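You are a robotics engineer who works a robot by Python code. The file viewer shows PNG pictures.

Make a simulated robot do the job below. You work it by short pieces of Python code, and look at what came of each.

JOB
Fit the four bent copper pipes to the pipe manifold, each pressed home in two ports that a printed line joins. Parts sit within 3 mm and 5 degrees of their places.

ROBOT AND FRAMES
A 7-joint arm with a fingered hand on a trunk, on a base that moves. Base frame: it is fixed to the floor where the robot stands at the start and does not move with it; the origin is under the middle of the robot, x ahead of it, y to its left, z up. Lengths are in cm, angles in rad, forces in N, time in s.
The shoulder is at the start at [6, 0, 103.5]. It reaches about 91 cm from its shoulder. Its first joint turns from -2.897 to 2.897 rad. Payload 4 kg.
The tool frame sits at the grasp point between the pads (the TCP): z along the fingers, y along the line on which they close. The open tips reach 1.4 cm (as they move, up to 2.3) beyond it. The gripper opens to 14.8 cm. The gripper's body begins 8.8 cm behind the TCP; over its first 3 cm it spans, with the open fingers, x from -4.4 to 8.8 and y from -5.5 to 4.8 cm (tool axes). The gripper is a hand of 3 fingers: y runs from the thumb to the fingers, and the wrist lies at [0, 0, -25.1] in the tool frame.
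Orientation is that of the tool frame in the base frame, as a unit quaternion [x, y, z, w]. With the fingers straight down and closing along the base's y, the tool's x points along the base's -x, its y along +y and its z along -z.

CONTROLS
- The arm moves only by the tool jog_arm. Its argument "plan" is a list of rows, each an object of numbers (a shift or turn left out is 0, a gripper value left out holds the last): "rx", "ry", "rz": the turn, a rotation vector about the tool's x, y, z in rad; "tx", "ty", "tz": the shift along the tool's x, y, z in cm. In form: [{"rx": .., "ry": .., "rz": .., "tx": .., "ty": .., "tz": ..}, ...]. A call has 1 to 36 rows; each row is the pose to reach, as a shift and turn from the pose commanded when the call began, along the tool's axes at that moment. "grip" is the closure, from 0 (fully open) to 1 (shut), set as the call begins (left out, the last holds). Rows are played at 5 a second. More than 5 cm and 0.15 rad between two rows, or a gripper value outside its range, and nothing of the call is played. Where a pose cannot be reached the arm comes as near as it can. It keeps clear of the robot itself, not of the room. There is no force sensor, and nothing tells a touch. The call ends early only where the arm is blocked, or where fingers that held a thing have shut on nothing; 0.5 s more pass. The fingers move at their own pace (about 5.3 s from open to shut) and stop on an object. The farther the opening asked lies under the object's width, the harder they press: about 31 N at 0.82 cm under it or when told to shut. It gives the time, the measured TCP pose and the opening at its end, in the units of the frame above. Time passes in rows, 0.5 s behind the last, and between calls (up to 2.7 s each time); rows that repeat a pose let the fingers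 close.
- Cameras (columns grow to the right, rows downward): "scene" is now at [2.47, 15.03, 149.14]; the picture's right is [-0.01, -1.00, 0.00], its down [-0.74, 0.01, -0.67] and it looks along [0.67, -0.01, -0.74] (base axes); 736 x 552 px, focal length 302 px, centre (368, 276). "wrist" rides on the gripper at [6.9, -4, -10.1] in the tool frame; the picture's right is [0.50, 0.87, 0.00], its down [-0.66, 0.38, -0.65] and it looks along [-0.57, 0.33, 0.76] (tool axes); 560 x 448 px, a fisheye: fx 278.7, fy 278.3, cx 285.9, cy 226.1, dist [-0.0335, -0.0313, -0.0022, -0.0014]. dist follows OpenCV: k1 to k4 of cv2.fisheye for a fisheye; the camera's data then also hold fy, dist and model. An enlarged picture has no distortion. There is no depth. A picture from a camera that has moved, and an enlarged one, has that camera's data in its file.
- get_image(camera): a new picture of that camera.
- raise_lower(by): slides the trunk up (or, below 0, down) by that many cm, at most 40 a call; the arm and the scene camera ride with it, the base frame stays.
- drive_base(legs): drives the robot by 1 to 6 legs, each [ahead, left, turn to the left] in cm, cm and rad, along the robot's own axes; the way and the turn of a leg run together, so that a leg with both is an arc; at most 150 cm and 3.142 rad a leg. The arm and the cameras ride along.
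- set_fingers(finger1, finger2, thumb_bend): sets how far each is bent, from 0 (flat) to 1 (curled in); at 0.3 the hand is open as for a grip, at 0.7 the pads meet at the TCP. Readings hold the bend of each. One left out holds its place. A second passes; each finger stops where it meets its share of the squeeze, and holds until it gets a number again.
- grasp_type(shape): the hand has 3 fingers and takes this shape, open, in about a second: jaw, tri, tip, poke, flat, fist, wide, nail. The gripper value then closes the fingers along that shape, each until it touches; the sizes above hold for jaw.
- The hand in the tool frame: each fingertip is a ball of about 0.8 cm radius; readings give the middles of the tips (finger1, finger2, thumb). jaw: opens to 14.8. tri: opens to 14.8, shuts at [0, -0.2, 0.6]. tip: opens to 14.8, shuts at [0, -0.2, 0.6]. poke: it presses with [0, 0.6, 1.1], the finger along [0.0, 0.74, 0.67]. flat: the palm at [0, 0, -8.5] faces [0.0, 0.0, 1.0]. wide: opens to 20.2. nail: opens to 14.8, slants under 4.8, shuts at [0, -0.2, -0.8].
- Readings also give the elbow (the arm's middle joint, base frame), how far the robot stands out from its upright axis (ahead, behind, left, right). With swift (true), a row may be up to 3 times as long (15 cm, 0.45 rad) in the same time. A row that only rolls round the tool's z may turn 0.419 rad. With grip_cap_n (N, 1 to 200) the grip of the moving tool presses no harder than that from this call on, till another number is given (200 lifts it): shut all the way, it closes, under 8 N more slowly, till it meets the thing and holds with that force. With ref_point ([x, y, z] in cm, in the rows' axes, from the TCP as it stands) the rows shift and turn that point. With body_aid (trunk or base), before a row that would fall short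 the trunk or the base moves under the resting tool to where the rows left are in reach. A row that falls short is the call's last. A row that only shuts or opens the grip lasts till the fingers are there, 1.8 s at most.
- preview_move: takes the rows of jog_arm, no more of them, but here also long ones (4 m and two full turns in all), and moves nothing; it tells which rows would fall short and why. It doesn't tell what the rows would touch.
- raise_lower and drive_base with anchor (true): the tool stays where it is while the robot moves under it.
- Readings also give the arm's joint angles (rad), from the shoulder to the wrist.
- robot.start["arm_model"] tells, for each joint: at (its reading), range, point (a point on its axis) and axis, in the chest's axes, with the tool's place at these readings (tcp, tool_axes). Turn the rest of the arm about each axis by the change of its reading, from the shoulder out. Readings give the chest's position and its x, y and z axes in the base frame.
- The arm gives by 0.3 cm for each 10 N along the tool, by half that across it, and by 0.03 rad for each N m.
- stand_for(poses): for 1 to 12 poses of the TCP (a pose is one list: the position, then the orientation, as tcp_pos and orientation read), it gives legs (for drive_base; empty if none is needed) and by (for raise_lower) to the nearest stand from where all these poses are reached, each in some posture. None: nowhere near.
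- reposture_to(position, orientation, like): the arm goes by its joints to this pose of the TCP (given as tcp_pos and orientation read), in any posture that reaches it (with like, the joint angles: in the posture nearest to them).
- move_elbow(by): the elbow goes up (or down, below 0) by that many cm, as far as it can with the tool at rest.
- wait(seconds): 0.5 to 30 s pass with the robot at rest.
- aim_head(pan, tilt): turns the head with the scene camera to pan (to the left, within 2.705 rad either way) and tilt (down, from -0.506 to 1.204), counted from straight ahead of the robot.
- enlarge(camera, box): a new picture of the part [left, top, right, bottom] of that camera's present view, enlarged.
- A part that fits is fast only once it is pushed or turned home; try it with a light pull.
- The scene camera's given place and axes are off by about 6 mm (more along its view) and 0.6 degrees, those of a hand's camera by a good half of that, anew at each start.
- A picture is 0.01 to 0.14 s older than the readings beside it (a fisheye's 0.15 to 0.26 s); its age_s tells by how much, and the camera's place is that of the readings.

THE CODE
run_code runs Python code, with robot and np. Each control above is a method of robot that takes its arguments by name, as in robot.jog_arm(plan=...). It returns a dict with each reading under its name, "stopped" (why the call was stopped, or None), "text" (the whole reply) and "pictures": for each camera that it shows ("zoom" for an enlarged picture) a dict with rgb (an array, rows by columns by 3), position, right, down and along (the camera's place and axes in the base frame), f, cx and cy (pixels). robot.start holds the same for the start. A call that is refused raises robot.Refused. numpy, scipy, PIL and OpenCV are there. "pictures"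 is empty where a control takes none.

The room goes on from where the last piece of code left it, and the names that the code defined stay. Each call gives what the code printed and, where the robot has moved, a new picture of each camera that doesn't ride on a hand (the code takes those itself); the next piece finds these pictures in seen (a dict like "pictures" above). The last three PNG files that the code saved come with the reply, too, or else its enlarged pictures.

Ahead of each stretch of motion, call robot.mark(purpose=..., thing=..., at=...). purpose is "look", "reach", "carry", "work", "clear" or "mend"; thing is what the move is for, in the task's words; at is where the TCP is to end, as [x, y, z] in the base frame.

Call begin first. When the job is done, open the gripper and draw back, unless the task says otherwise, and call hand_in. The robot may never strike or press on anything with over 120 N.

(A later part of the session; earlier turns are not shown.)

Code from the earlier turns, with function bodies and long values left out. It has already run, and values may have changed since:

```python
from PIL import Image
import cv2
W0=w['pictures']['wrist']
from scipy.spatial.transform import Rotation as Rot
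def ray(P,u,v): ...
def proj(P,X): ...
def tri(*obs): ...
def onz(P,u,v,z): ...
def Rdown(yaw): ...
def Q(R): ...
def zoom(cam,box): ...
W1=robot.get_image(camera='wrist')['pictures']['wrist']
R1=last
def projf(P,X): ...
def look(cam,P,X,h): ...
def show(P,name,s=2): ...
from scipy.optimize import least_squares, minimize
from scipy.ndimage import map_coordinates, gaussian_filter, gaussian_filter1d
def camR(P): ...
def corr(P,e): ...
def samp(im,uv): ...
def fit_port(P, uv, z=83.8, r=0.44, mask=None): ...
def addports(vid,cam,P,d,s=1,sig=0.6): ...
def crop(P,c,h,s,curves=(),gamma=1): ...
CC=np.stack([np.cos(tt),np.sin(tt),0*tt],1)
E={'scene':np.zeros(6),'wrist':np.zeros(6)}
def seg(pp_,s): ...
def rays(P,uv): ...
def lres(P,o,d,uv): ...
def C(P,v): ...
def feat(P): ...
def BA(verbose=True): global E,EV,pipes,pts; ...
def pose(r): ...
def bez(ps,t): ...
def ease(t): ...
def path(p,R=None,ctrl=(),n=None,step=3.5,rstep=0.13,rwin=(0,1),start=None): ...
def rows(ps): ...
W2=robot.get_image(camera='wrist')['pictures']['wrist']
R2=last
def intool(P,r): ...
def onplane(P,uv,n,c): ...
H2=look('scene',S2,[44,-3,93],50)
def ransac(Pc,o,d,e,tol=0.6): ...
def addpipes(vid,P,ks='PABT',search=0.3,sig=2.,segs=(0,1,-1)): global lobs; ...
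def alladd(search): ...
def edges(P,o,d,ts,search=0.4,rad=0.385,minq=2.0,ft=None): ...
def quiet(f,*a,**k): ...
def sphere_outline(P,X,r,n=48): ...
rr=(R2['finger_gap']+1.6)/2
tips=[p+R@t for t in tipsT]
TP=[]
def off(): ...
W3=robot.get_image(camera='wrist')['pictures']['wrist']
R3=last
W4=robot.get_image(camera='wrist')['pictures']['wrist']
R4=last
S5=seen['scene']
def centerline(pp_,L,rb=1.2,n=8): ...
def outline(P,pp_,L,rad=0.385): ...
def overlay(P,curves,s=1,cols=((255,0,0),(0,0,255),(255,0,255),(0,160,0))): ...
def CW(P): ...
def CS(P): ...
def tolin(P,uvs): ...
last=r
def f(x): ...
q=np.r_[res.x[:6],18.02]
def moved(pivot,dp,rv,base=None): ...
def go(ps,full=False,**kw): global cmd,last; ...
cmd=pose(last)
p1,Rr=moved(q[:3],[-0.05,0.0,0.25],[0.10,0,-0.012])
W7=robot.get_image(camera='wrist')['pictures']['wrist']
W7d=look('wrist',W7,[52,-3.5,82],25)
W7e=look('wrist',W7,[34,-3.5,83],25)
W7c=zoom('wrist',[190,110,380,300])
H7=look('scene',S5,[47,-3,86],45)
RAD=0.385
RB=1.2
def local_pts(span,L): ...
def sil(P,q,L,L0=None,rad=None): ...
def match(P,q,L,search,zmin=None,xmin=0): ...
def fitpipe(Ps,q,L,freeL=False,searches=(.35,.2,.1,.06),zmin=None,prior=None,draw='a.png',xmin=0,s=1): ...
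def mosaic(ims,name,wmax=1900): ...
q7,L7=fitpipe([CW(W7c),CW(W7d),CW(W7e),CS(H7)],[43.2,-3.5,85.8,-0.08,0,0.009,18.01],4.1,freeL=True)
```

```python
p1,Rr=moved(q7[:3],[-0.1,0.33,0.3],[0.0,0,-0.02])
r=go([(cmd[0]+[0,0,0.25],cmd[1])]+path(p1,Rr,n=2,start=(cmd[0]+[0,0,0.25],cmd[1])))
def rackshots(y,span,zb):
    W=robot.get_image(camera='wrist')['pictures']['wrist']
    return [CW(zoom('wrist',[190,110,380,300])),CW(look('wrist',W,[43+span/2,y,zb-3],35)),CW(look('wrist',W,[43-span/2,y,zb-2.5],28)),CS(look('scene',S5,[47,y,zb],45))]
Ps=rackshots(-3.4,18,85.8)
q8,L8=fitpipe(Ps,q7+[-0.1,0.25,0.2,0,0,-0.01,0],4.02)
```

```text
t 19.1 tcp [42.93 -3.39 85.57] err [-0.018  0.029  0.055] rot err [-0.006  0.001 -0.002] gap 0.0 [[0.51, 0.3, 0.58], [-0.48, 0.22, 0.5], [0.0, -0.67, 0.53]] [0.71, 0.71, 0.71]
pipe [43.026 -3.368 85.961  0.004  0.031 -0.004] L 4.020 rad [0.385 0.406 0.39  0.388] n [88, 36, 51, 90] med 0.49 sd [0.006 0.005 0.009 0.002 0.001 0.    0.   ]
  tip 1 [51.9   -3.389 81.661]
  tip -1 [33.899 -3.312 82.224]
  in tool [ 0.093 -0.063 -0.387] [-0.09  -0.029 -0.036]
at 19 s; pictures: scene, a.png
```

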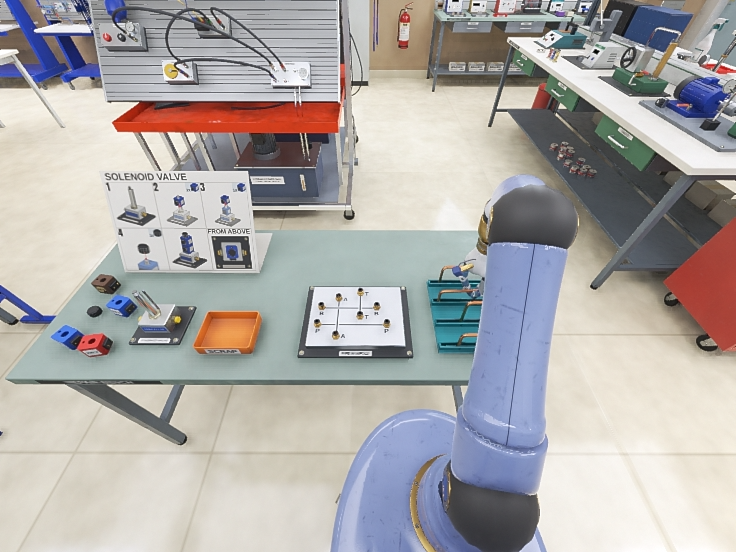

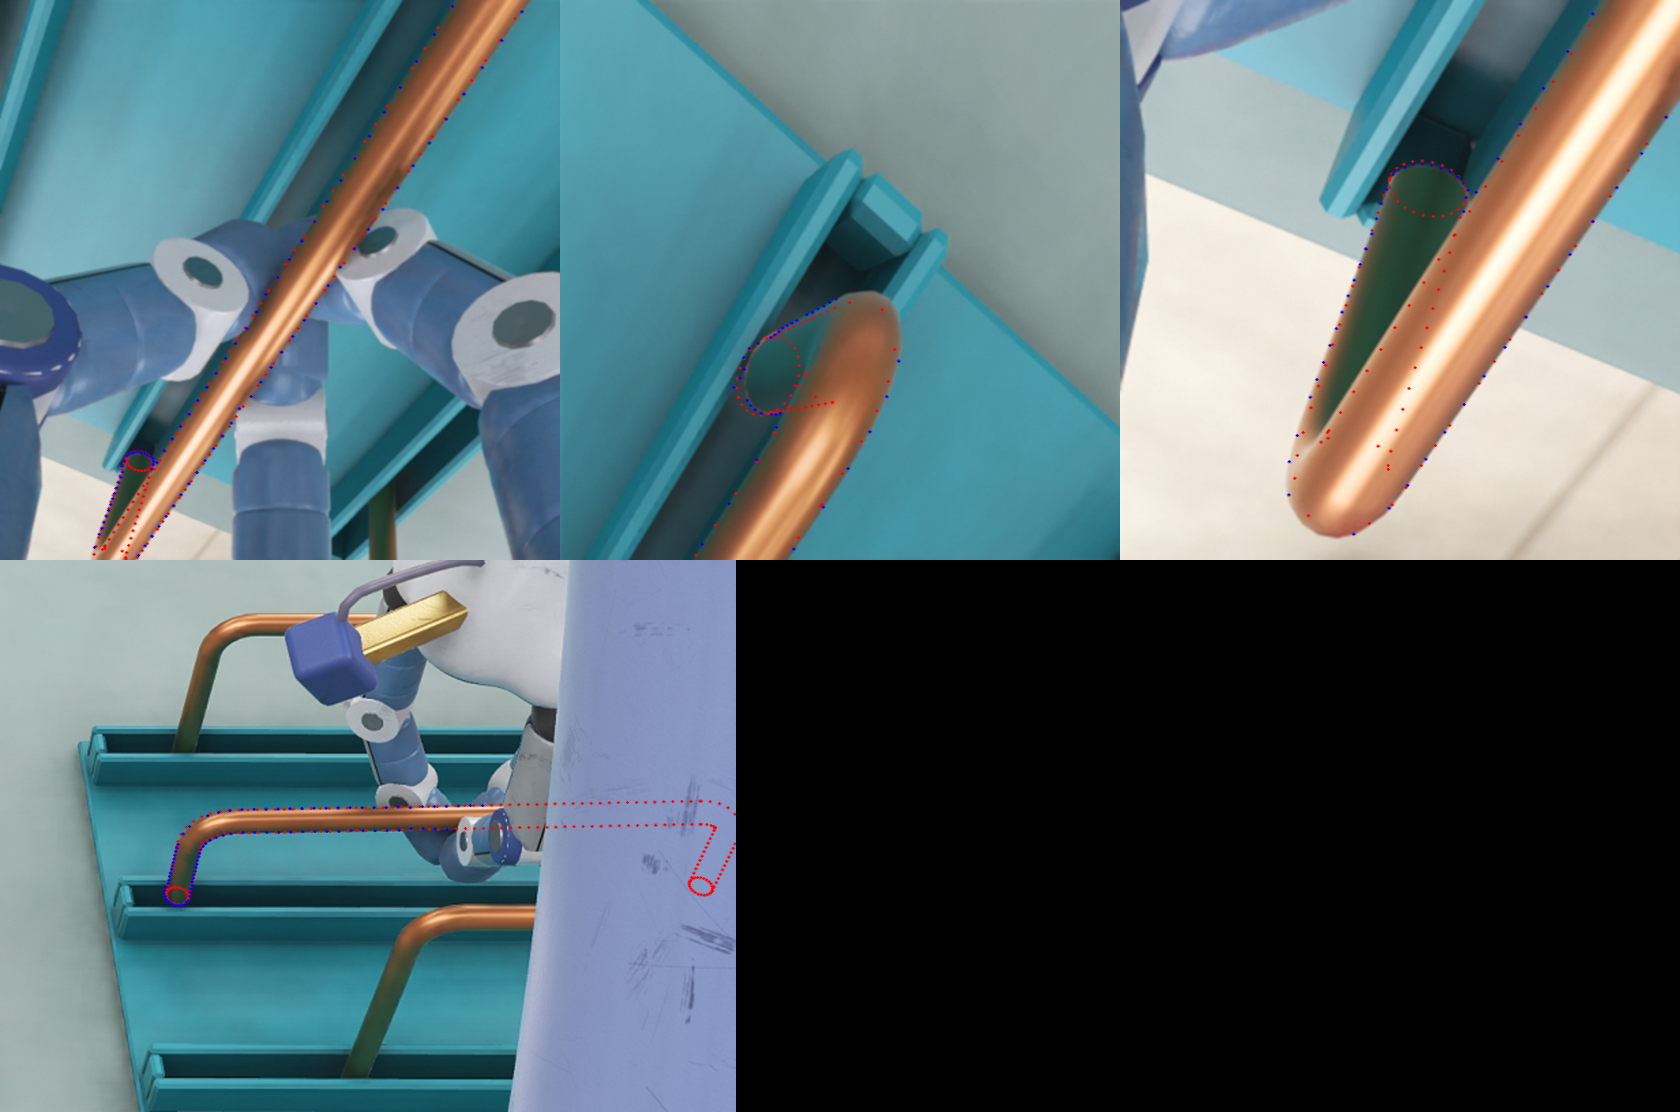

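```python
r=go(path(cmd[0]+[0,-0.02,-1.5],n=5))
Ps=rackshots(-3.4,18,84.5)
q9,L9=fitpipe(Ps,[43.03,-3.4,84.4,0,0.01,-0.005,18.01],4.02,zmin=81.7)
```

```text
t 20.5 tcp [42.89 -3.53 84.02] err [-0.058 -0.091  0.005] rot err [-0.004  0.001 -0.002] gap 0.0 [[0.51, 0.3, 0.58], [-0.48, 0.22, 0.5], [-0.02, -0.7, 0.5]] [0.71, 0.71, 0.71]
pipe [43.053 -3.257 84.617 -0.013  0.022 -0.002] L 4.020 rad [0.37  0.377 0.381 0.387] n [71, 19, 33, 67] med 0.26 sd [0.009 0.005 0.016 0.004 0.003 0.001 0.   ]
  tip 1 [51.967 -3.325 80.4  ]
  tip -1 [33.962 -3.295 80.797]
  in tool [ 0.149 -0.335 -0.568] [-0.11  -0.02  -0.039]
at 20 s; pictures: scene, a.png
```

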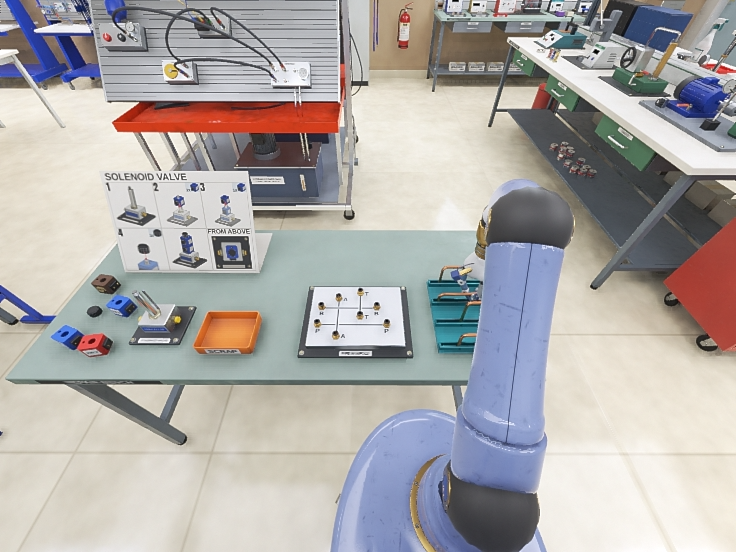

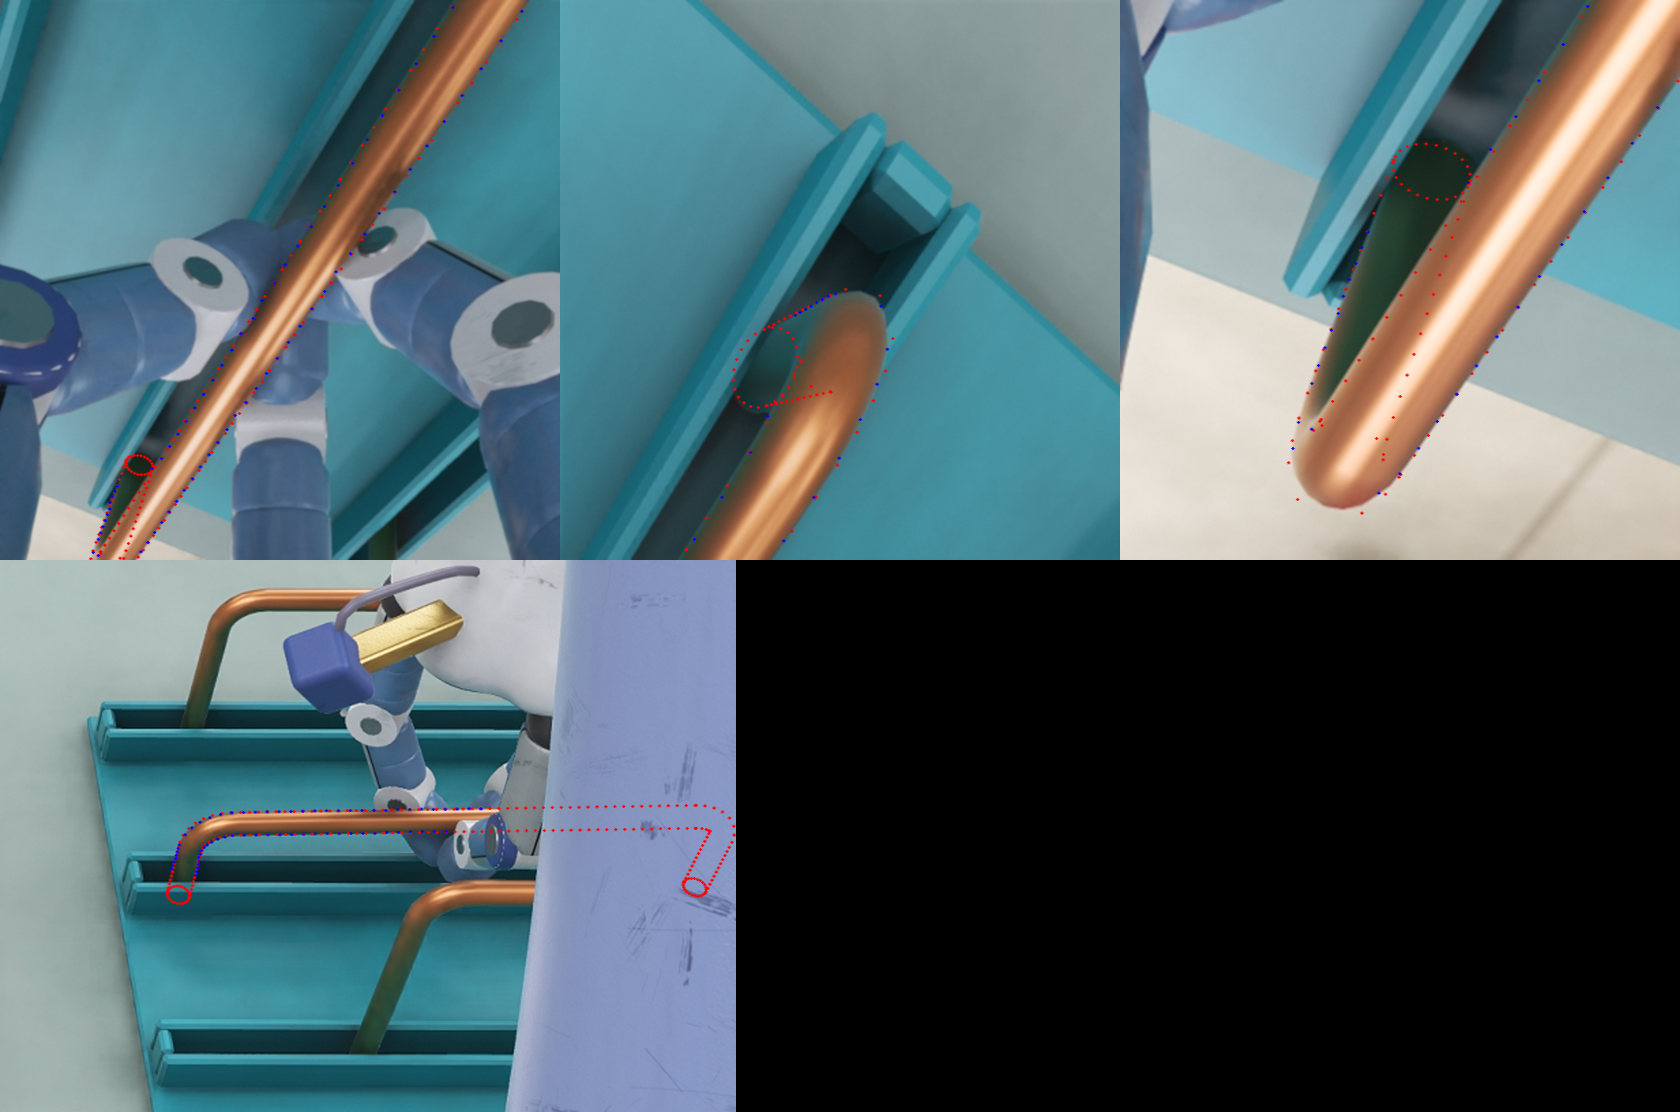

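```python
for W_,R_ in((W0,robot.start),(W1,R1),(W2,R2),(W3,R3),(W4,R4)):
    t_=intool(W_,R_);print(t_['position'],t_['along'])
p,R=pose(R2)
def tipsil(P,X,a0,a1,n=30):
    c=proj(P,X);rr_=np.linalg.norm(sphere_outline(P,X,.8)-c,axis=1).mean();im=feat(P);out=[]
    for a in np.radians(np.linspace(a0,a1,n)):
        ss=np.arange(.75*rr_,1.62*rr_,.25);uv=c+np.outer(ss,[np.cos(a),np.sin(a)]);pr=samp(im,uv)
        F=np.log(pr[:,2]+20)+0.5*np.log(pr[:,0]+20)-1.5*np.log(pr[:,1]+20)
        j=np.argmin(gaussian_filter1d(F,3,order=1));out.append(uv[j])
    return np.array(out)
sv=[(C(TP[0],'w2'),0,85,262),(C(TP[1],'w2'),1,165,375),(C(TP[2],'w2'),2,-112,80),(C(H2,'s1'),0,-50,160),(C(H2,'s1'),1,95,235),(C(H2,'s1'),2,40,200)]
sl=[tipsil(P,tips[k],a0,a1) for P,k,a0,a1 in sv]
rad_dir=np.array([[.866,.5,0],[-.866,.5,0],[0,-1,0]])
def tipmodel(x,k):
    r0,z0,al,a,b,c=x[:6];e=rad_dir[k];w=np.cross([0,0,1.],e);u=-e*np.sin(al)+np.array([0,0,1])*np.cos(al);n=np.cross(w,u)
    th,ph=np.meshgrid(np.linspace(0,2*np.pi,40),np.linspace(0,np.pi/2,12));th=th.ravel();ph=ph.ravel()
    X=np.outer(a*np.cos(th)*np.cos(ph),w)+np.outer(b*np.sin(th)*np.cos(ph),n)+np.outer(c*np.sin(ph),u)
    X=np.vstack([X,X[:40]-2*u]);return X+e*r0+[0,0,z0]
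def f(x,dr=False):
    r=[x[6:8]/.1,x[8:10]/.15];hs=[]
    for i,((P,k,_,_),s_) in enumerate(zip(sv,sl)):
        X=tipmodel(x,k)+(np.r_[x[6:8],0] if i<3 else np.r_[x[8:10],0])
        uv=proj(P,p+X@R.T);h=cv2.convexHull(uv.astype(np.float32));hs.append(h[:,0])
        sc=np.linalg.norm(sphere_outline(P,tips[k],1)-proj(P,tips[k]),axis=1).mean()
        r.append(np.array([cv2.pointPolygonTest(h,(float(a),float(b)),True) for a,b in s_])/sc/0.03)
    return hs if dr else np.concatenate(r)
res=least_squares(f,[2.85,.8,.45,.9,.9,.9,.01,.01,.01,.01],diff_step=1e-2,loss='soft_l1');print(res.x,np.std(res.fun),'reading r',rr)
X=tipmodel(res.x,2);print('thumb inner',X[np.argmax(X[:,1])],'bottom',X[:,2].max());X=tipmodel(res.x,0);print('finger inner',X[np.argmin(X[:,1])])
mosaic([crop(P,proj(P,tips[k]),*((200,1.35) if i<3 else (45,6)),[h]) for i,((P,k,_,_),h) in enumerate(zip(sv,f(res.x,True)))],'a.png')
```

```text
[  6.79   -4.03  -10.138] [-0.568  0.328  0.755]
[  6.823  -4.125 -10.076] [-0.568  0.327  0.755]
[  6.871  -3.938 -10.11 ] [-0.567  0.327  0.756]
[  6.859  -3.855 -10.174] [-0.565  0.328  0.757]
[  6.859  -3.865 -10.164] [-0.566  0.328  0.757]
[ 2.914  1.179  0.562  0.911  0.881  0.724 -0.169  0.085 -0.102  0.112] 2.146053452547707 reading r 2.8449999999999998
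thumb inner [-0.033 -2.076  1.006] bottom 1.9490105606564823
finger inner [2.589 0.566 1.175]
at 20 s; pictures: a.png
```

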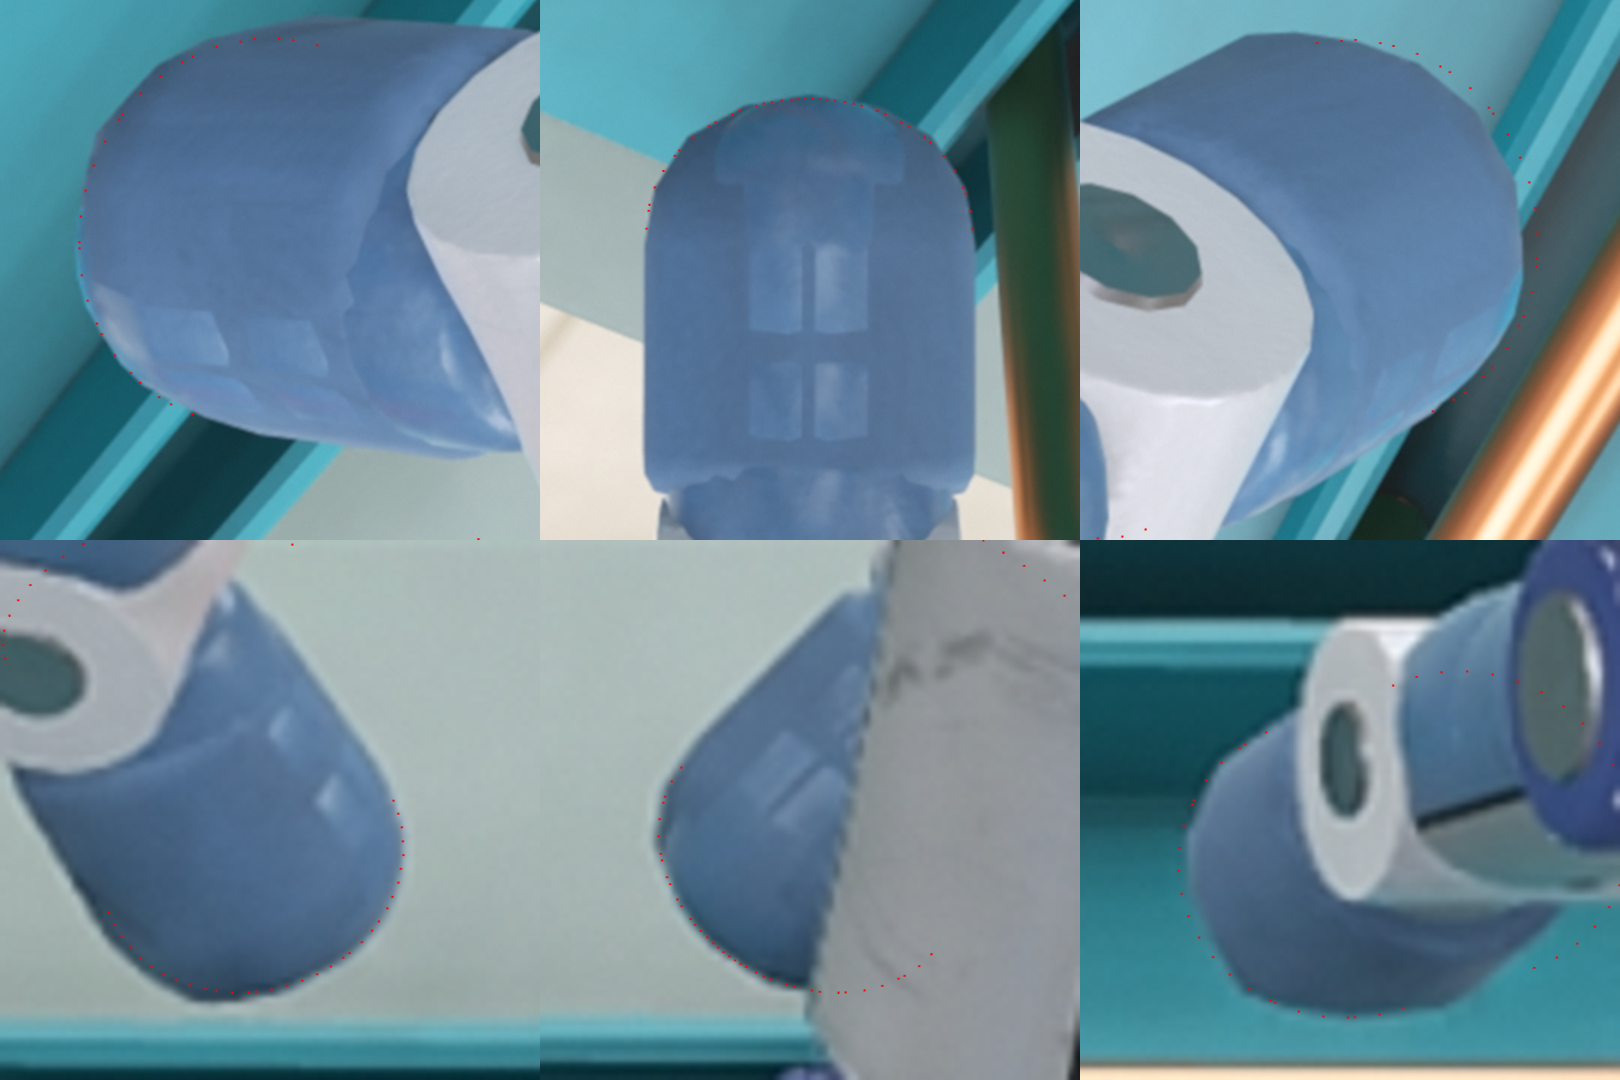

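```python
def fingers(**kw):
    global last
    r=robot.set_fingers(**kw);last=r
    print('t',r['time_s'],r['stopped'],'tcp',r['tcp_pos'],'gap',r['finger_gap'],r['fingertips'],r['bend'],r['shape'])
    extra=[l for l in r['text'].split('\n') if l.split(':')[0] not in robot.start and not l.startswith('joints allow')]
    if extra:print(extra)
robot.mark(purpose='mend',thing='longest bent copper pipe (line P)',at=[43.0,-3.35,85.45])
fingers(finger1=0.58,finger2=0.58,thumb_bend=0.64)
r=go(path(np.array([43.02,-3.33,85.45]),Rot.from_rotvec([0.003,0,0]).as_matrix()@Rdown(-0.006),n=4),grip_cap_n=12)
TC=np.array([6.85,-3.98,-10.12]);RC=camR(intool(W2,R2))
def CT(P):
    Pn=dict(P);Pn['position']=TC;Pn['right'],Pn['down'],Pn['along']=RC.T
    return corr(Pn,E['wrist'])
def campose(P):
    R=camR(P)@RC.T;return P['position']-R@TC,R
def inhand(q,W):
    p,R=campose(W);return np.r_[R.T@(q[:3]-p),Rot.from_matrix(R.T@Rot.from_rotvec(q[3:6]).as_matrix()@np.diag([1,-1,-1])).as_rotvec()]
Ps=rackshots(-3.4,18,84.35);W=robot.get_image(camera='wrist')['pictures']['wrist'];print('tcp by camera',campose(W)[0])
q9,L9=fitpipe(Ps,[43.03,-3.4,84.35,0,0.0,-0.005,18.01],4.02,zmin=81.7);print(inhand(q9,W))
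q9w,_=fitpipe(Ps[:3],q9,4.02,zmin=81.7,draw=None);print(inhand(q9w,W))
```

```text
t 21.7 None tcp [42.89, -3.53, 84.05] gap 2.95 [[2.72, 1.64, 0.59], [-2.69, 1.58, 0.63], [-0.01, -1.9, 0.57]] [0.57, 0.57, 0.64] fingers
t 22.8 tcp [42.98 -3.5  85.55] err [-0.04 -0.17  0.1 ] rot err [ 0.003  0.004 -0.004] gap 2.96 [[2.81, 1.6, 0.65], [-2.69, 1.58, 0.63], [-0.01, -1.9, 0.57]] [0.57, 0.57, 0.64]
tcp by camera [42.962 -3.47  85.63 ]
pipe [42.927 -3.539 83.671  0.066 -0.008  0.   ] L 4.020 rad [0.393 0.402 0.404 0.387] n [69, 12, 23, 65] med 0.21 sd [0.014 0.006 0.013 0.013 0.003 0.001 0.   ]
  tip 1 [51.962 -3.274 79.728]
  tip -1 [33.953 -3.274 79.592]
  in tool [-0.045  0.051  1.879] [ 0.06   0.011 -0.01 ]
[-0.027  0.083  1.959  0.06   0.011 -0.008]
pipe [43.031 -3.325 84.329 -0.059  0.015 -0.008] L 4.020 rad [0.373 0.386 0.383] n [74, 18, 32] med 0.2 sd [0.086 0.032 0.1   0.01  0.016 0.005 0.   ]
  tip 1 [51.973 -3.632 80.182]
  tip -1 [33.966 -3.489 80.45 ]
  in tool [ 0.054 -0.168  1.222] [-0.065 -0.011 -0.002]
[ 0.073 -0.137  1.301 -0.065 -0.011 -0.   ]
at 23 s; pictures: scene, a.png
```

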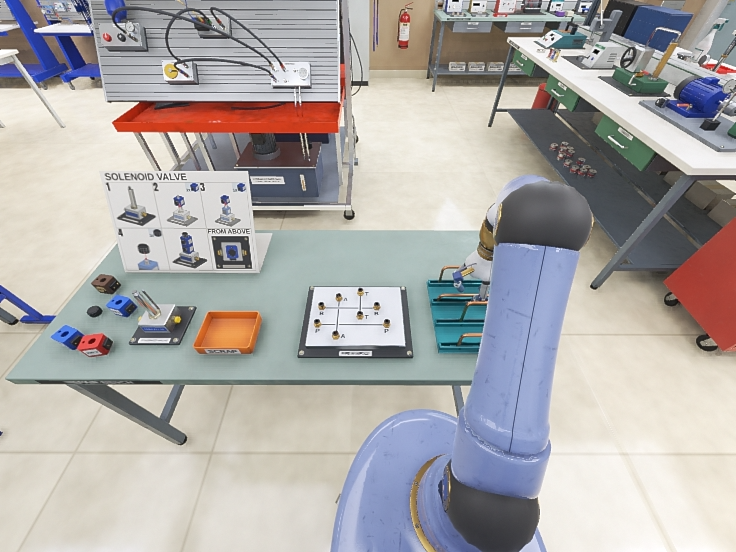

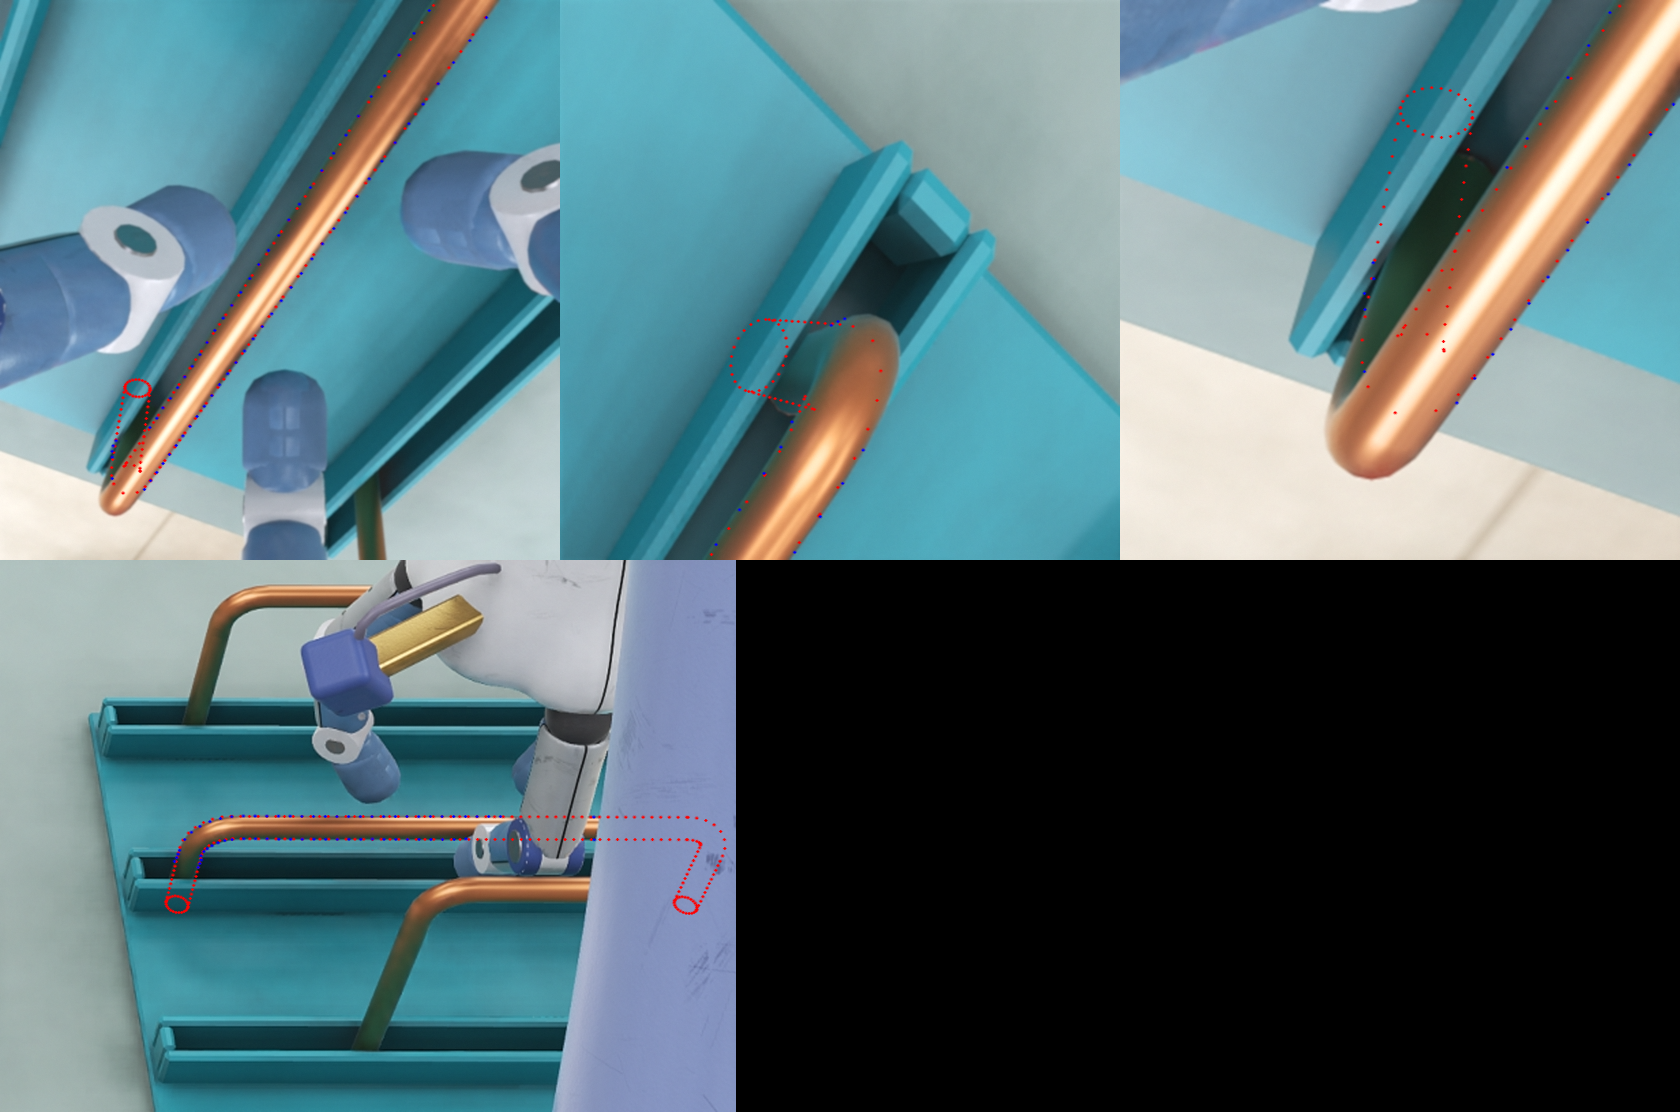

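```python
LEG={'P':4.0,'A':5.8,'B':7.6,'T':9.4}
def shift(P,x,c):
    D=Rot.from_rotvec(x[3:6]).as_matrix();Pn=dict(P);Pn['position']=c+D@(P['position']-c)+x[:3]
    for k in('right','down','along'):Pn[k]=D@P[k]
    return Pn
def localize(Ps,st,c,zmin=81.8,draw='b.png',searches=(.5,.3,.15,.08)):
    x=np.zeros(6)
    for se in searches:
        ms=[(P,q_,L_,match(shift(P,x,c),q_,L_,se,zmin)) for P in Ps for q_,L_ in st]
        def f(x):
            r=[x/[.3,.3,.3,.01,.01,.01]]
            for P,q_,L_,m in ms:
                if len(m):
                    Pn=shift(P,x,c);X=sil(Pn,q_,L_)[0][m[:,0].astype(int)]
                    r.append(((proj(Pn,X)-m[:,1:3])*m[:,3:5]).sum(1)/m[:,5]/np.where(m[:,6]==1,0.1,0.04))
            return np.concatenate(r)
        res=least_squares(f,x,loss='cauchy',f_scale=max(1,se/.08),x_scale=[1,1,1,.05,.05,.05]);x=res.x
    print('cam shift',x[:3],x[3:]*1000,'med',np.median(np.abs(res.fun)))
    if draw:mosaic([overlay(P,[np.vstack([outline(shift(P,x,c),q_,L_) for q_,L_ in st])]) for P in Ps],draw)
    return x
rack={'A':np.array([43.12,10.6,86.09,0,0,-.006,12.01]),'T':np.array([43.04,3.6,89.69,0,0,-.006,8.01]),'B':np.array([42.98,-10.39,87.89,0,0,-.006,15.01])}
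st=[(rack[k],LEG[k]) for k in 'ATB']
Pq=[CW(zoom('wrist',[60,30,230,200])),CW(zoom('wrist',[20,130,190,300])),CW(zoom('wrist',[380,70,530,260])),CW(zoom('wrist',[280,230,400,350]))]
c=campose(W)[0];x=localize(Pq,st,c);print(c+x[:3])
xs=localize([Ps[3]],st,np.array([43,0,85.]),draw='c.png')
q9,L9=fitpipe([shift(P,x,c) for P in Ps[:3]]+[Ps[3]],[43.03,-3.1,84.35,-0.06,0.0,-0.005,18.01],4.0,zmin=81.7);print(q9[:3]-c-x[:3])
```

```text
cam shift [ 0.046  0.197 -0.259] [ 5.108 -0.585 -4.258] med 0.3710653371563026
[43.008 -3.272 85.371]
cam shift [0.032 0.032 0.021] [ 4.219 -2.367  1.148] med 0.1581932653963582
pipe [43.012 -3.056 84.276 -0.066  0.001 -0.008] L 4.000 rad [0.366 0.38  0.375 0.385] n [67, 17, 27, 68] med 0.24 sd [0.009 0.006 0.015 0.006 0.003 0.001 0.   ]
  tip 1 [52.01  -3.387 80.274]
  tip -1 [34.    -3.251 80.296]
  in tool [ 0.032 -0.437  1.276] [-0.072  0.003 -0.002]
[ 0.004  0.217 -1.094]
at 23 s; pictures: b.png, c.png, a.png
```

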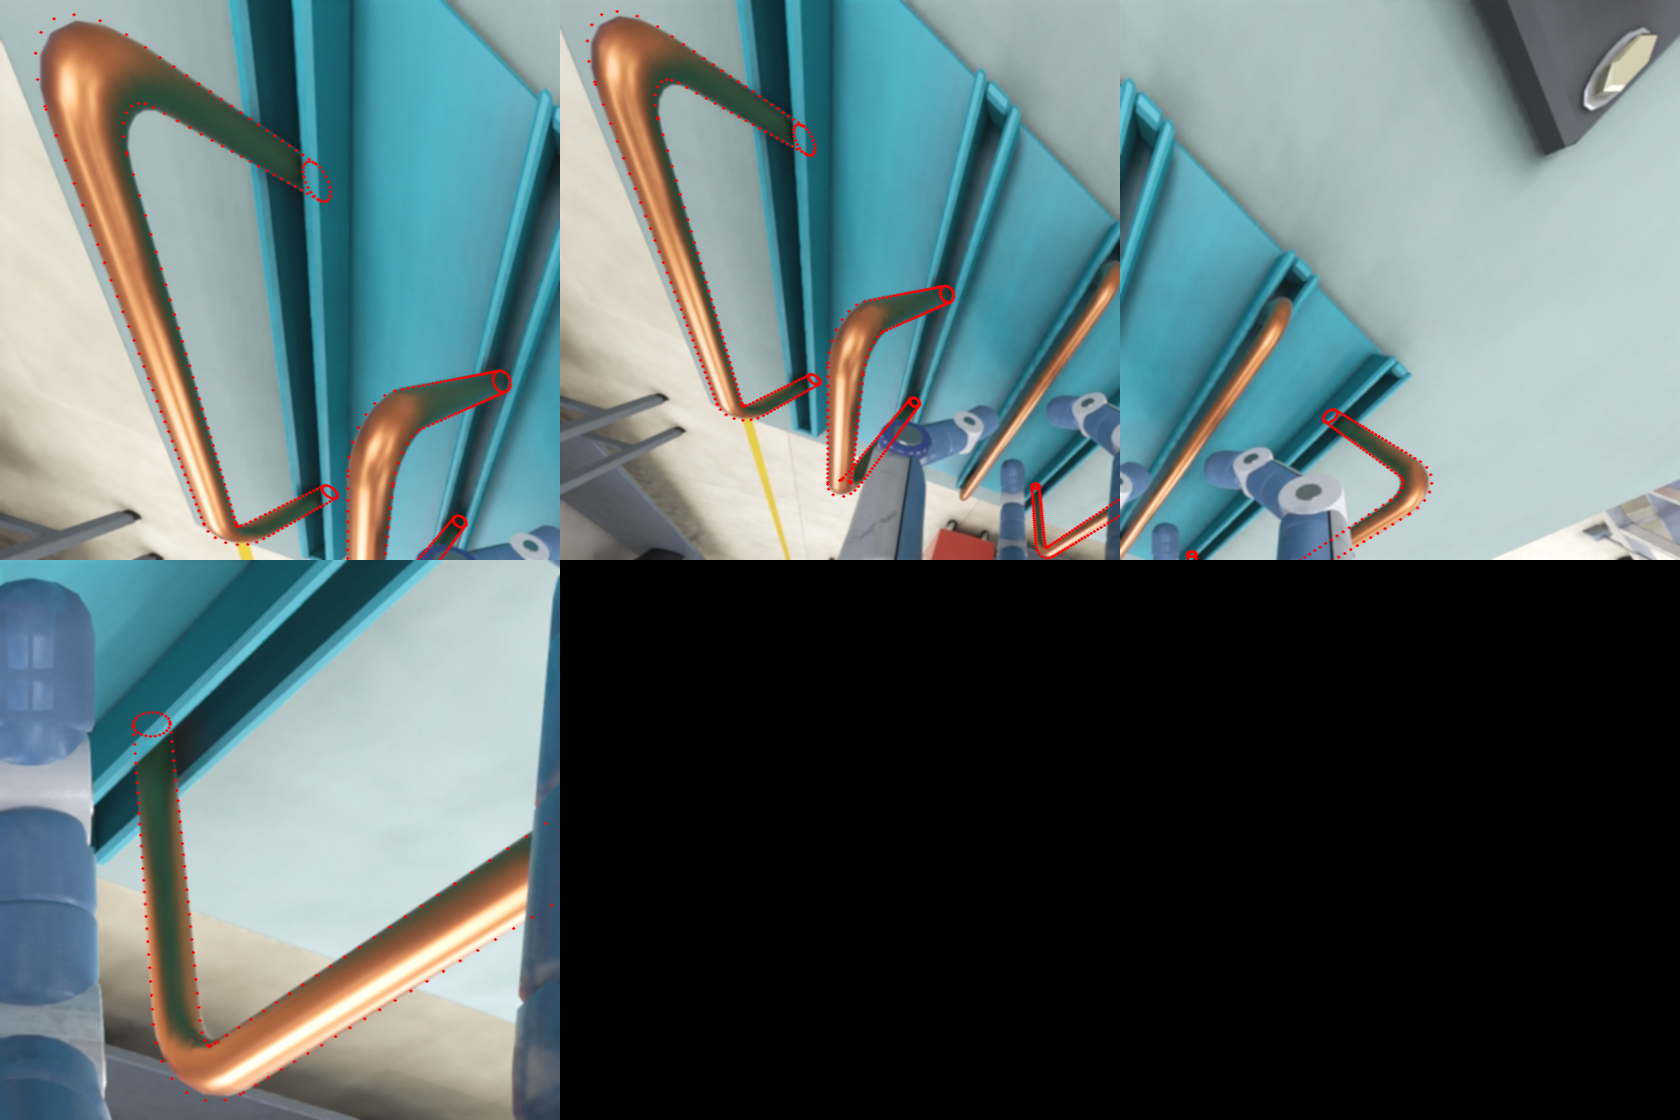

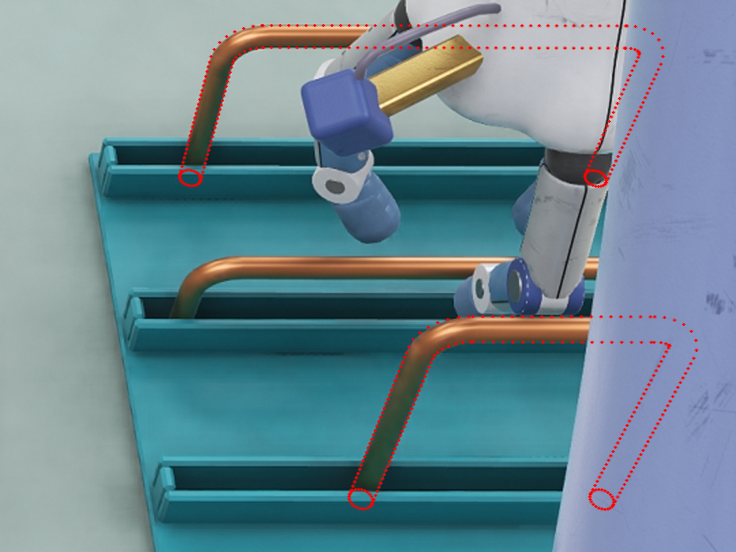

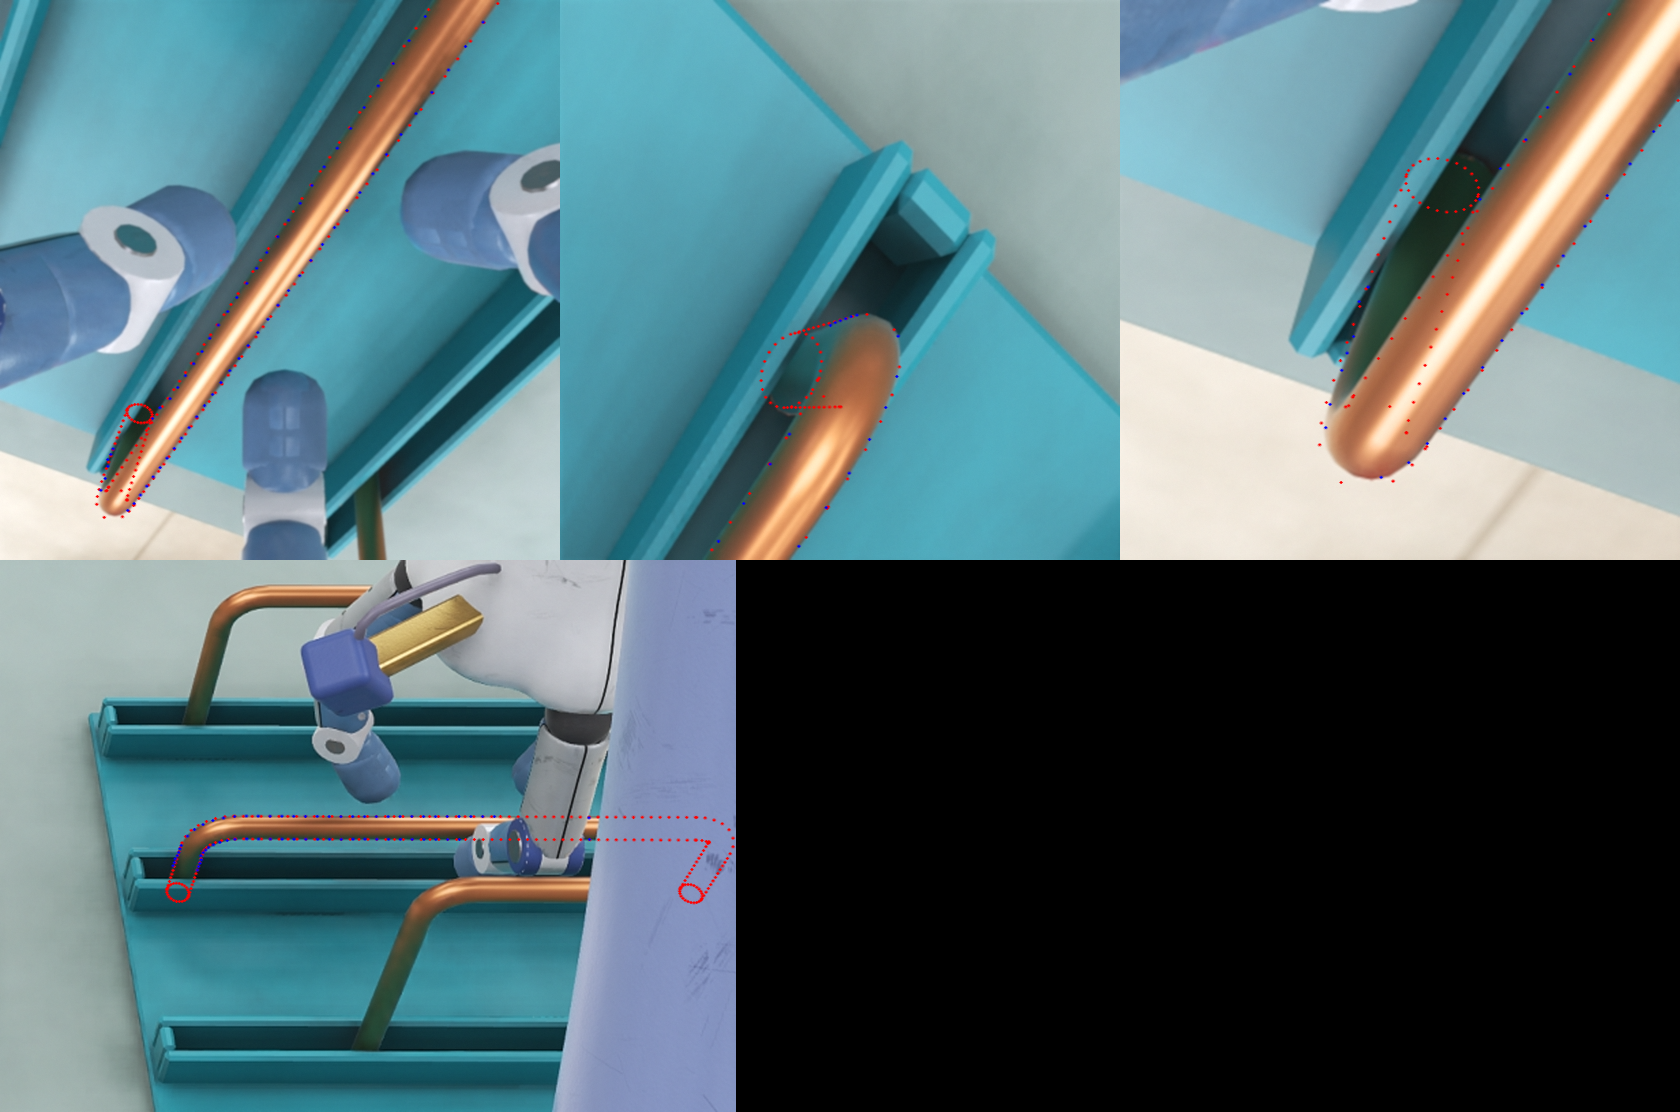

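```python
RB=1.45
fingers(finger1=0.60,finger2=0.60,thumb_bend=0.70)
Ps=rackshots(-3.4,18,84.35);W=robot.get_image(camera='wrist')['pictures']['wrist'];print('tcp by camera',campose(W)[0])
q9,L9=fitpipe([shift(P,x,c) for P in Ps[:3]]+[Ps[3]],[43.03,-3.35,84.3,-0.01,0.0,-0.005,18.01],4.0,zmin=81.7);print(q9[:3]-c-x[:3])
T1=zoom('wrist',[215,135,365,285]);show(T1,'b.png')
```

```text
t 24.1 None tcp [42.96, -3.49, 85.53] gap 1.63 [[2.31, 1.42, 0.62], [-2.32, 1.4, 0.58], [0.0, -0.83, 0.57]] [0.6, 0.6, 0.7] fingers
tcp by camera [42.942 -3.461 85.612]
pipe [43.046 -3.234 84.76  -0.049  0.011 -0.016] L 4.000 rad [0.352 0.384 0.366 0.383] n [58, 11, 23, 63] med 0.23 sd [0.009 0.008 0.017 0.005 0.003 0.001 0.   ]
  tip 1 [52.004 -3.578 80.671]
  tip -1 [33.997 -3.281 80.859]
  in tool [ 0.085 -0.25   0.772] [-0.057 -0.009  0.006]
[ 0.038  0.038 -0.611]
at 24 s; pictures: scene, a.png, b.png
```

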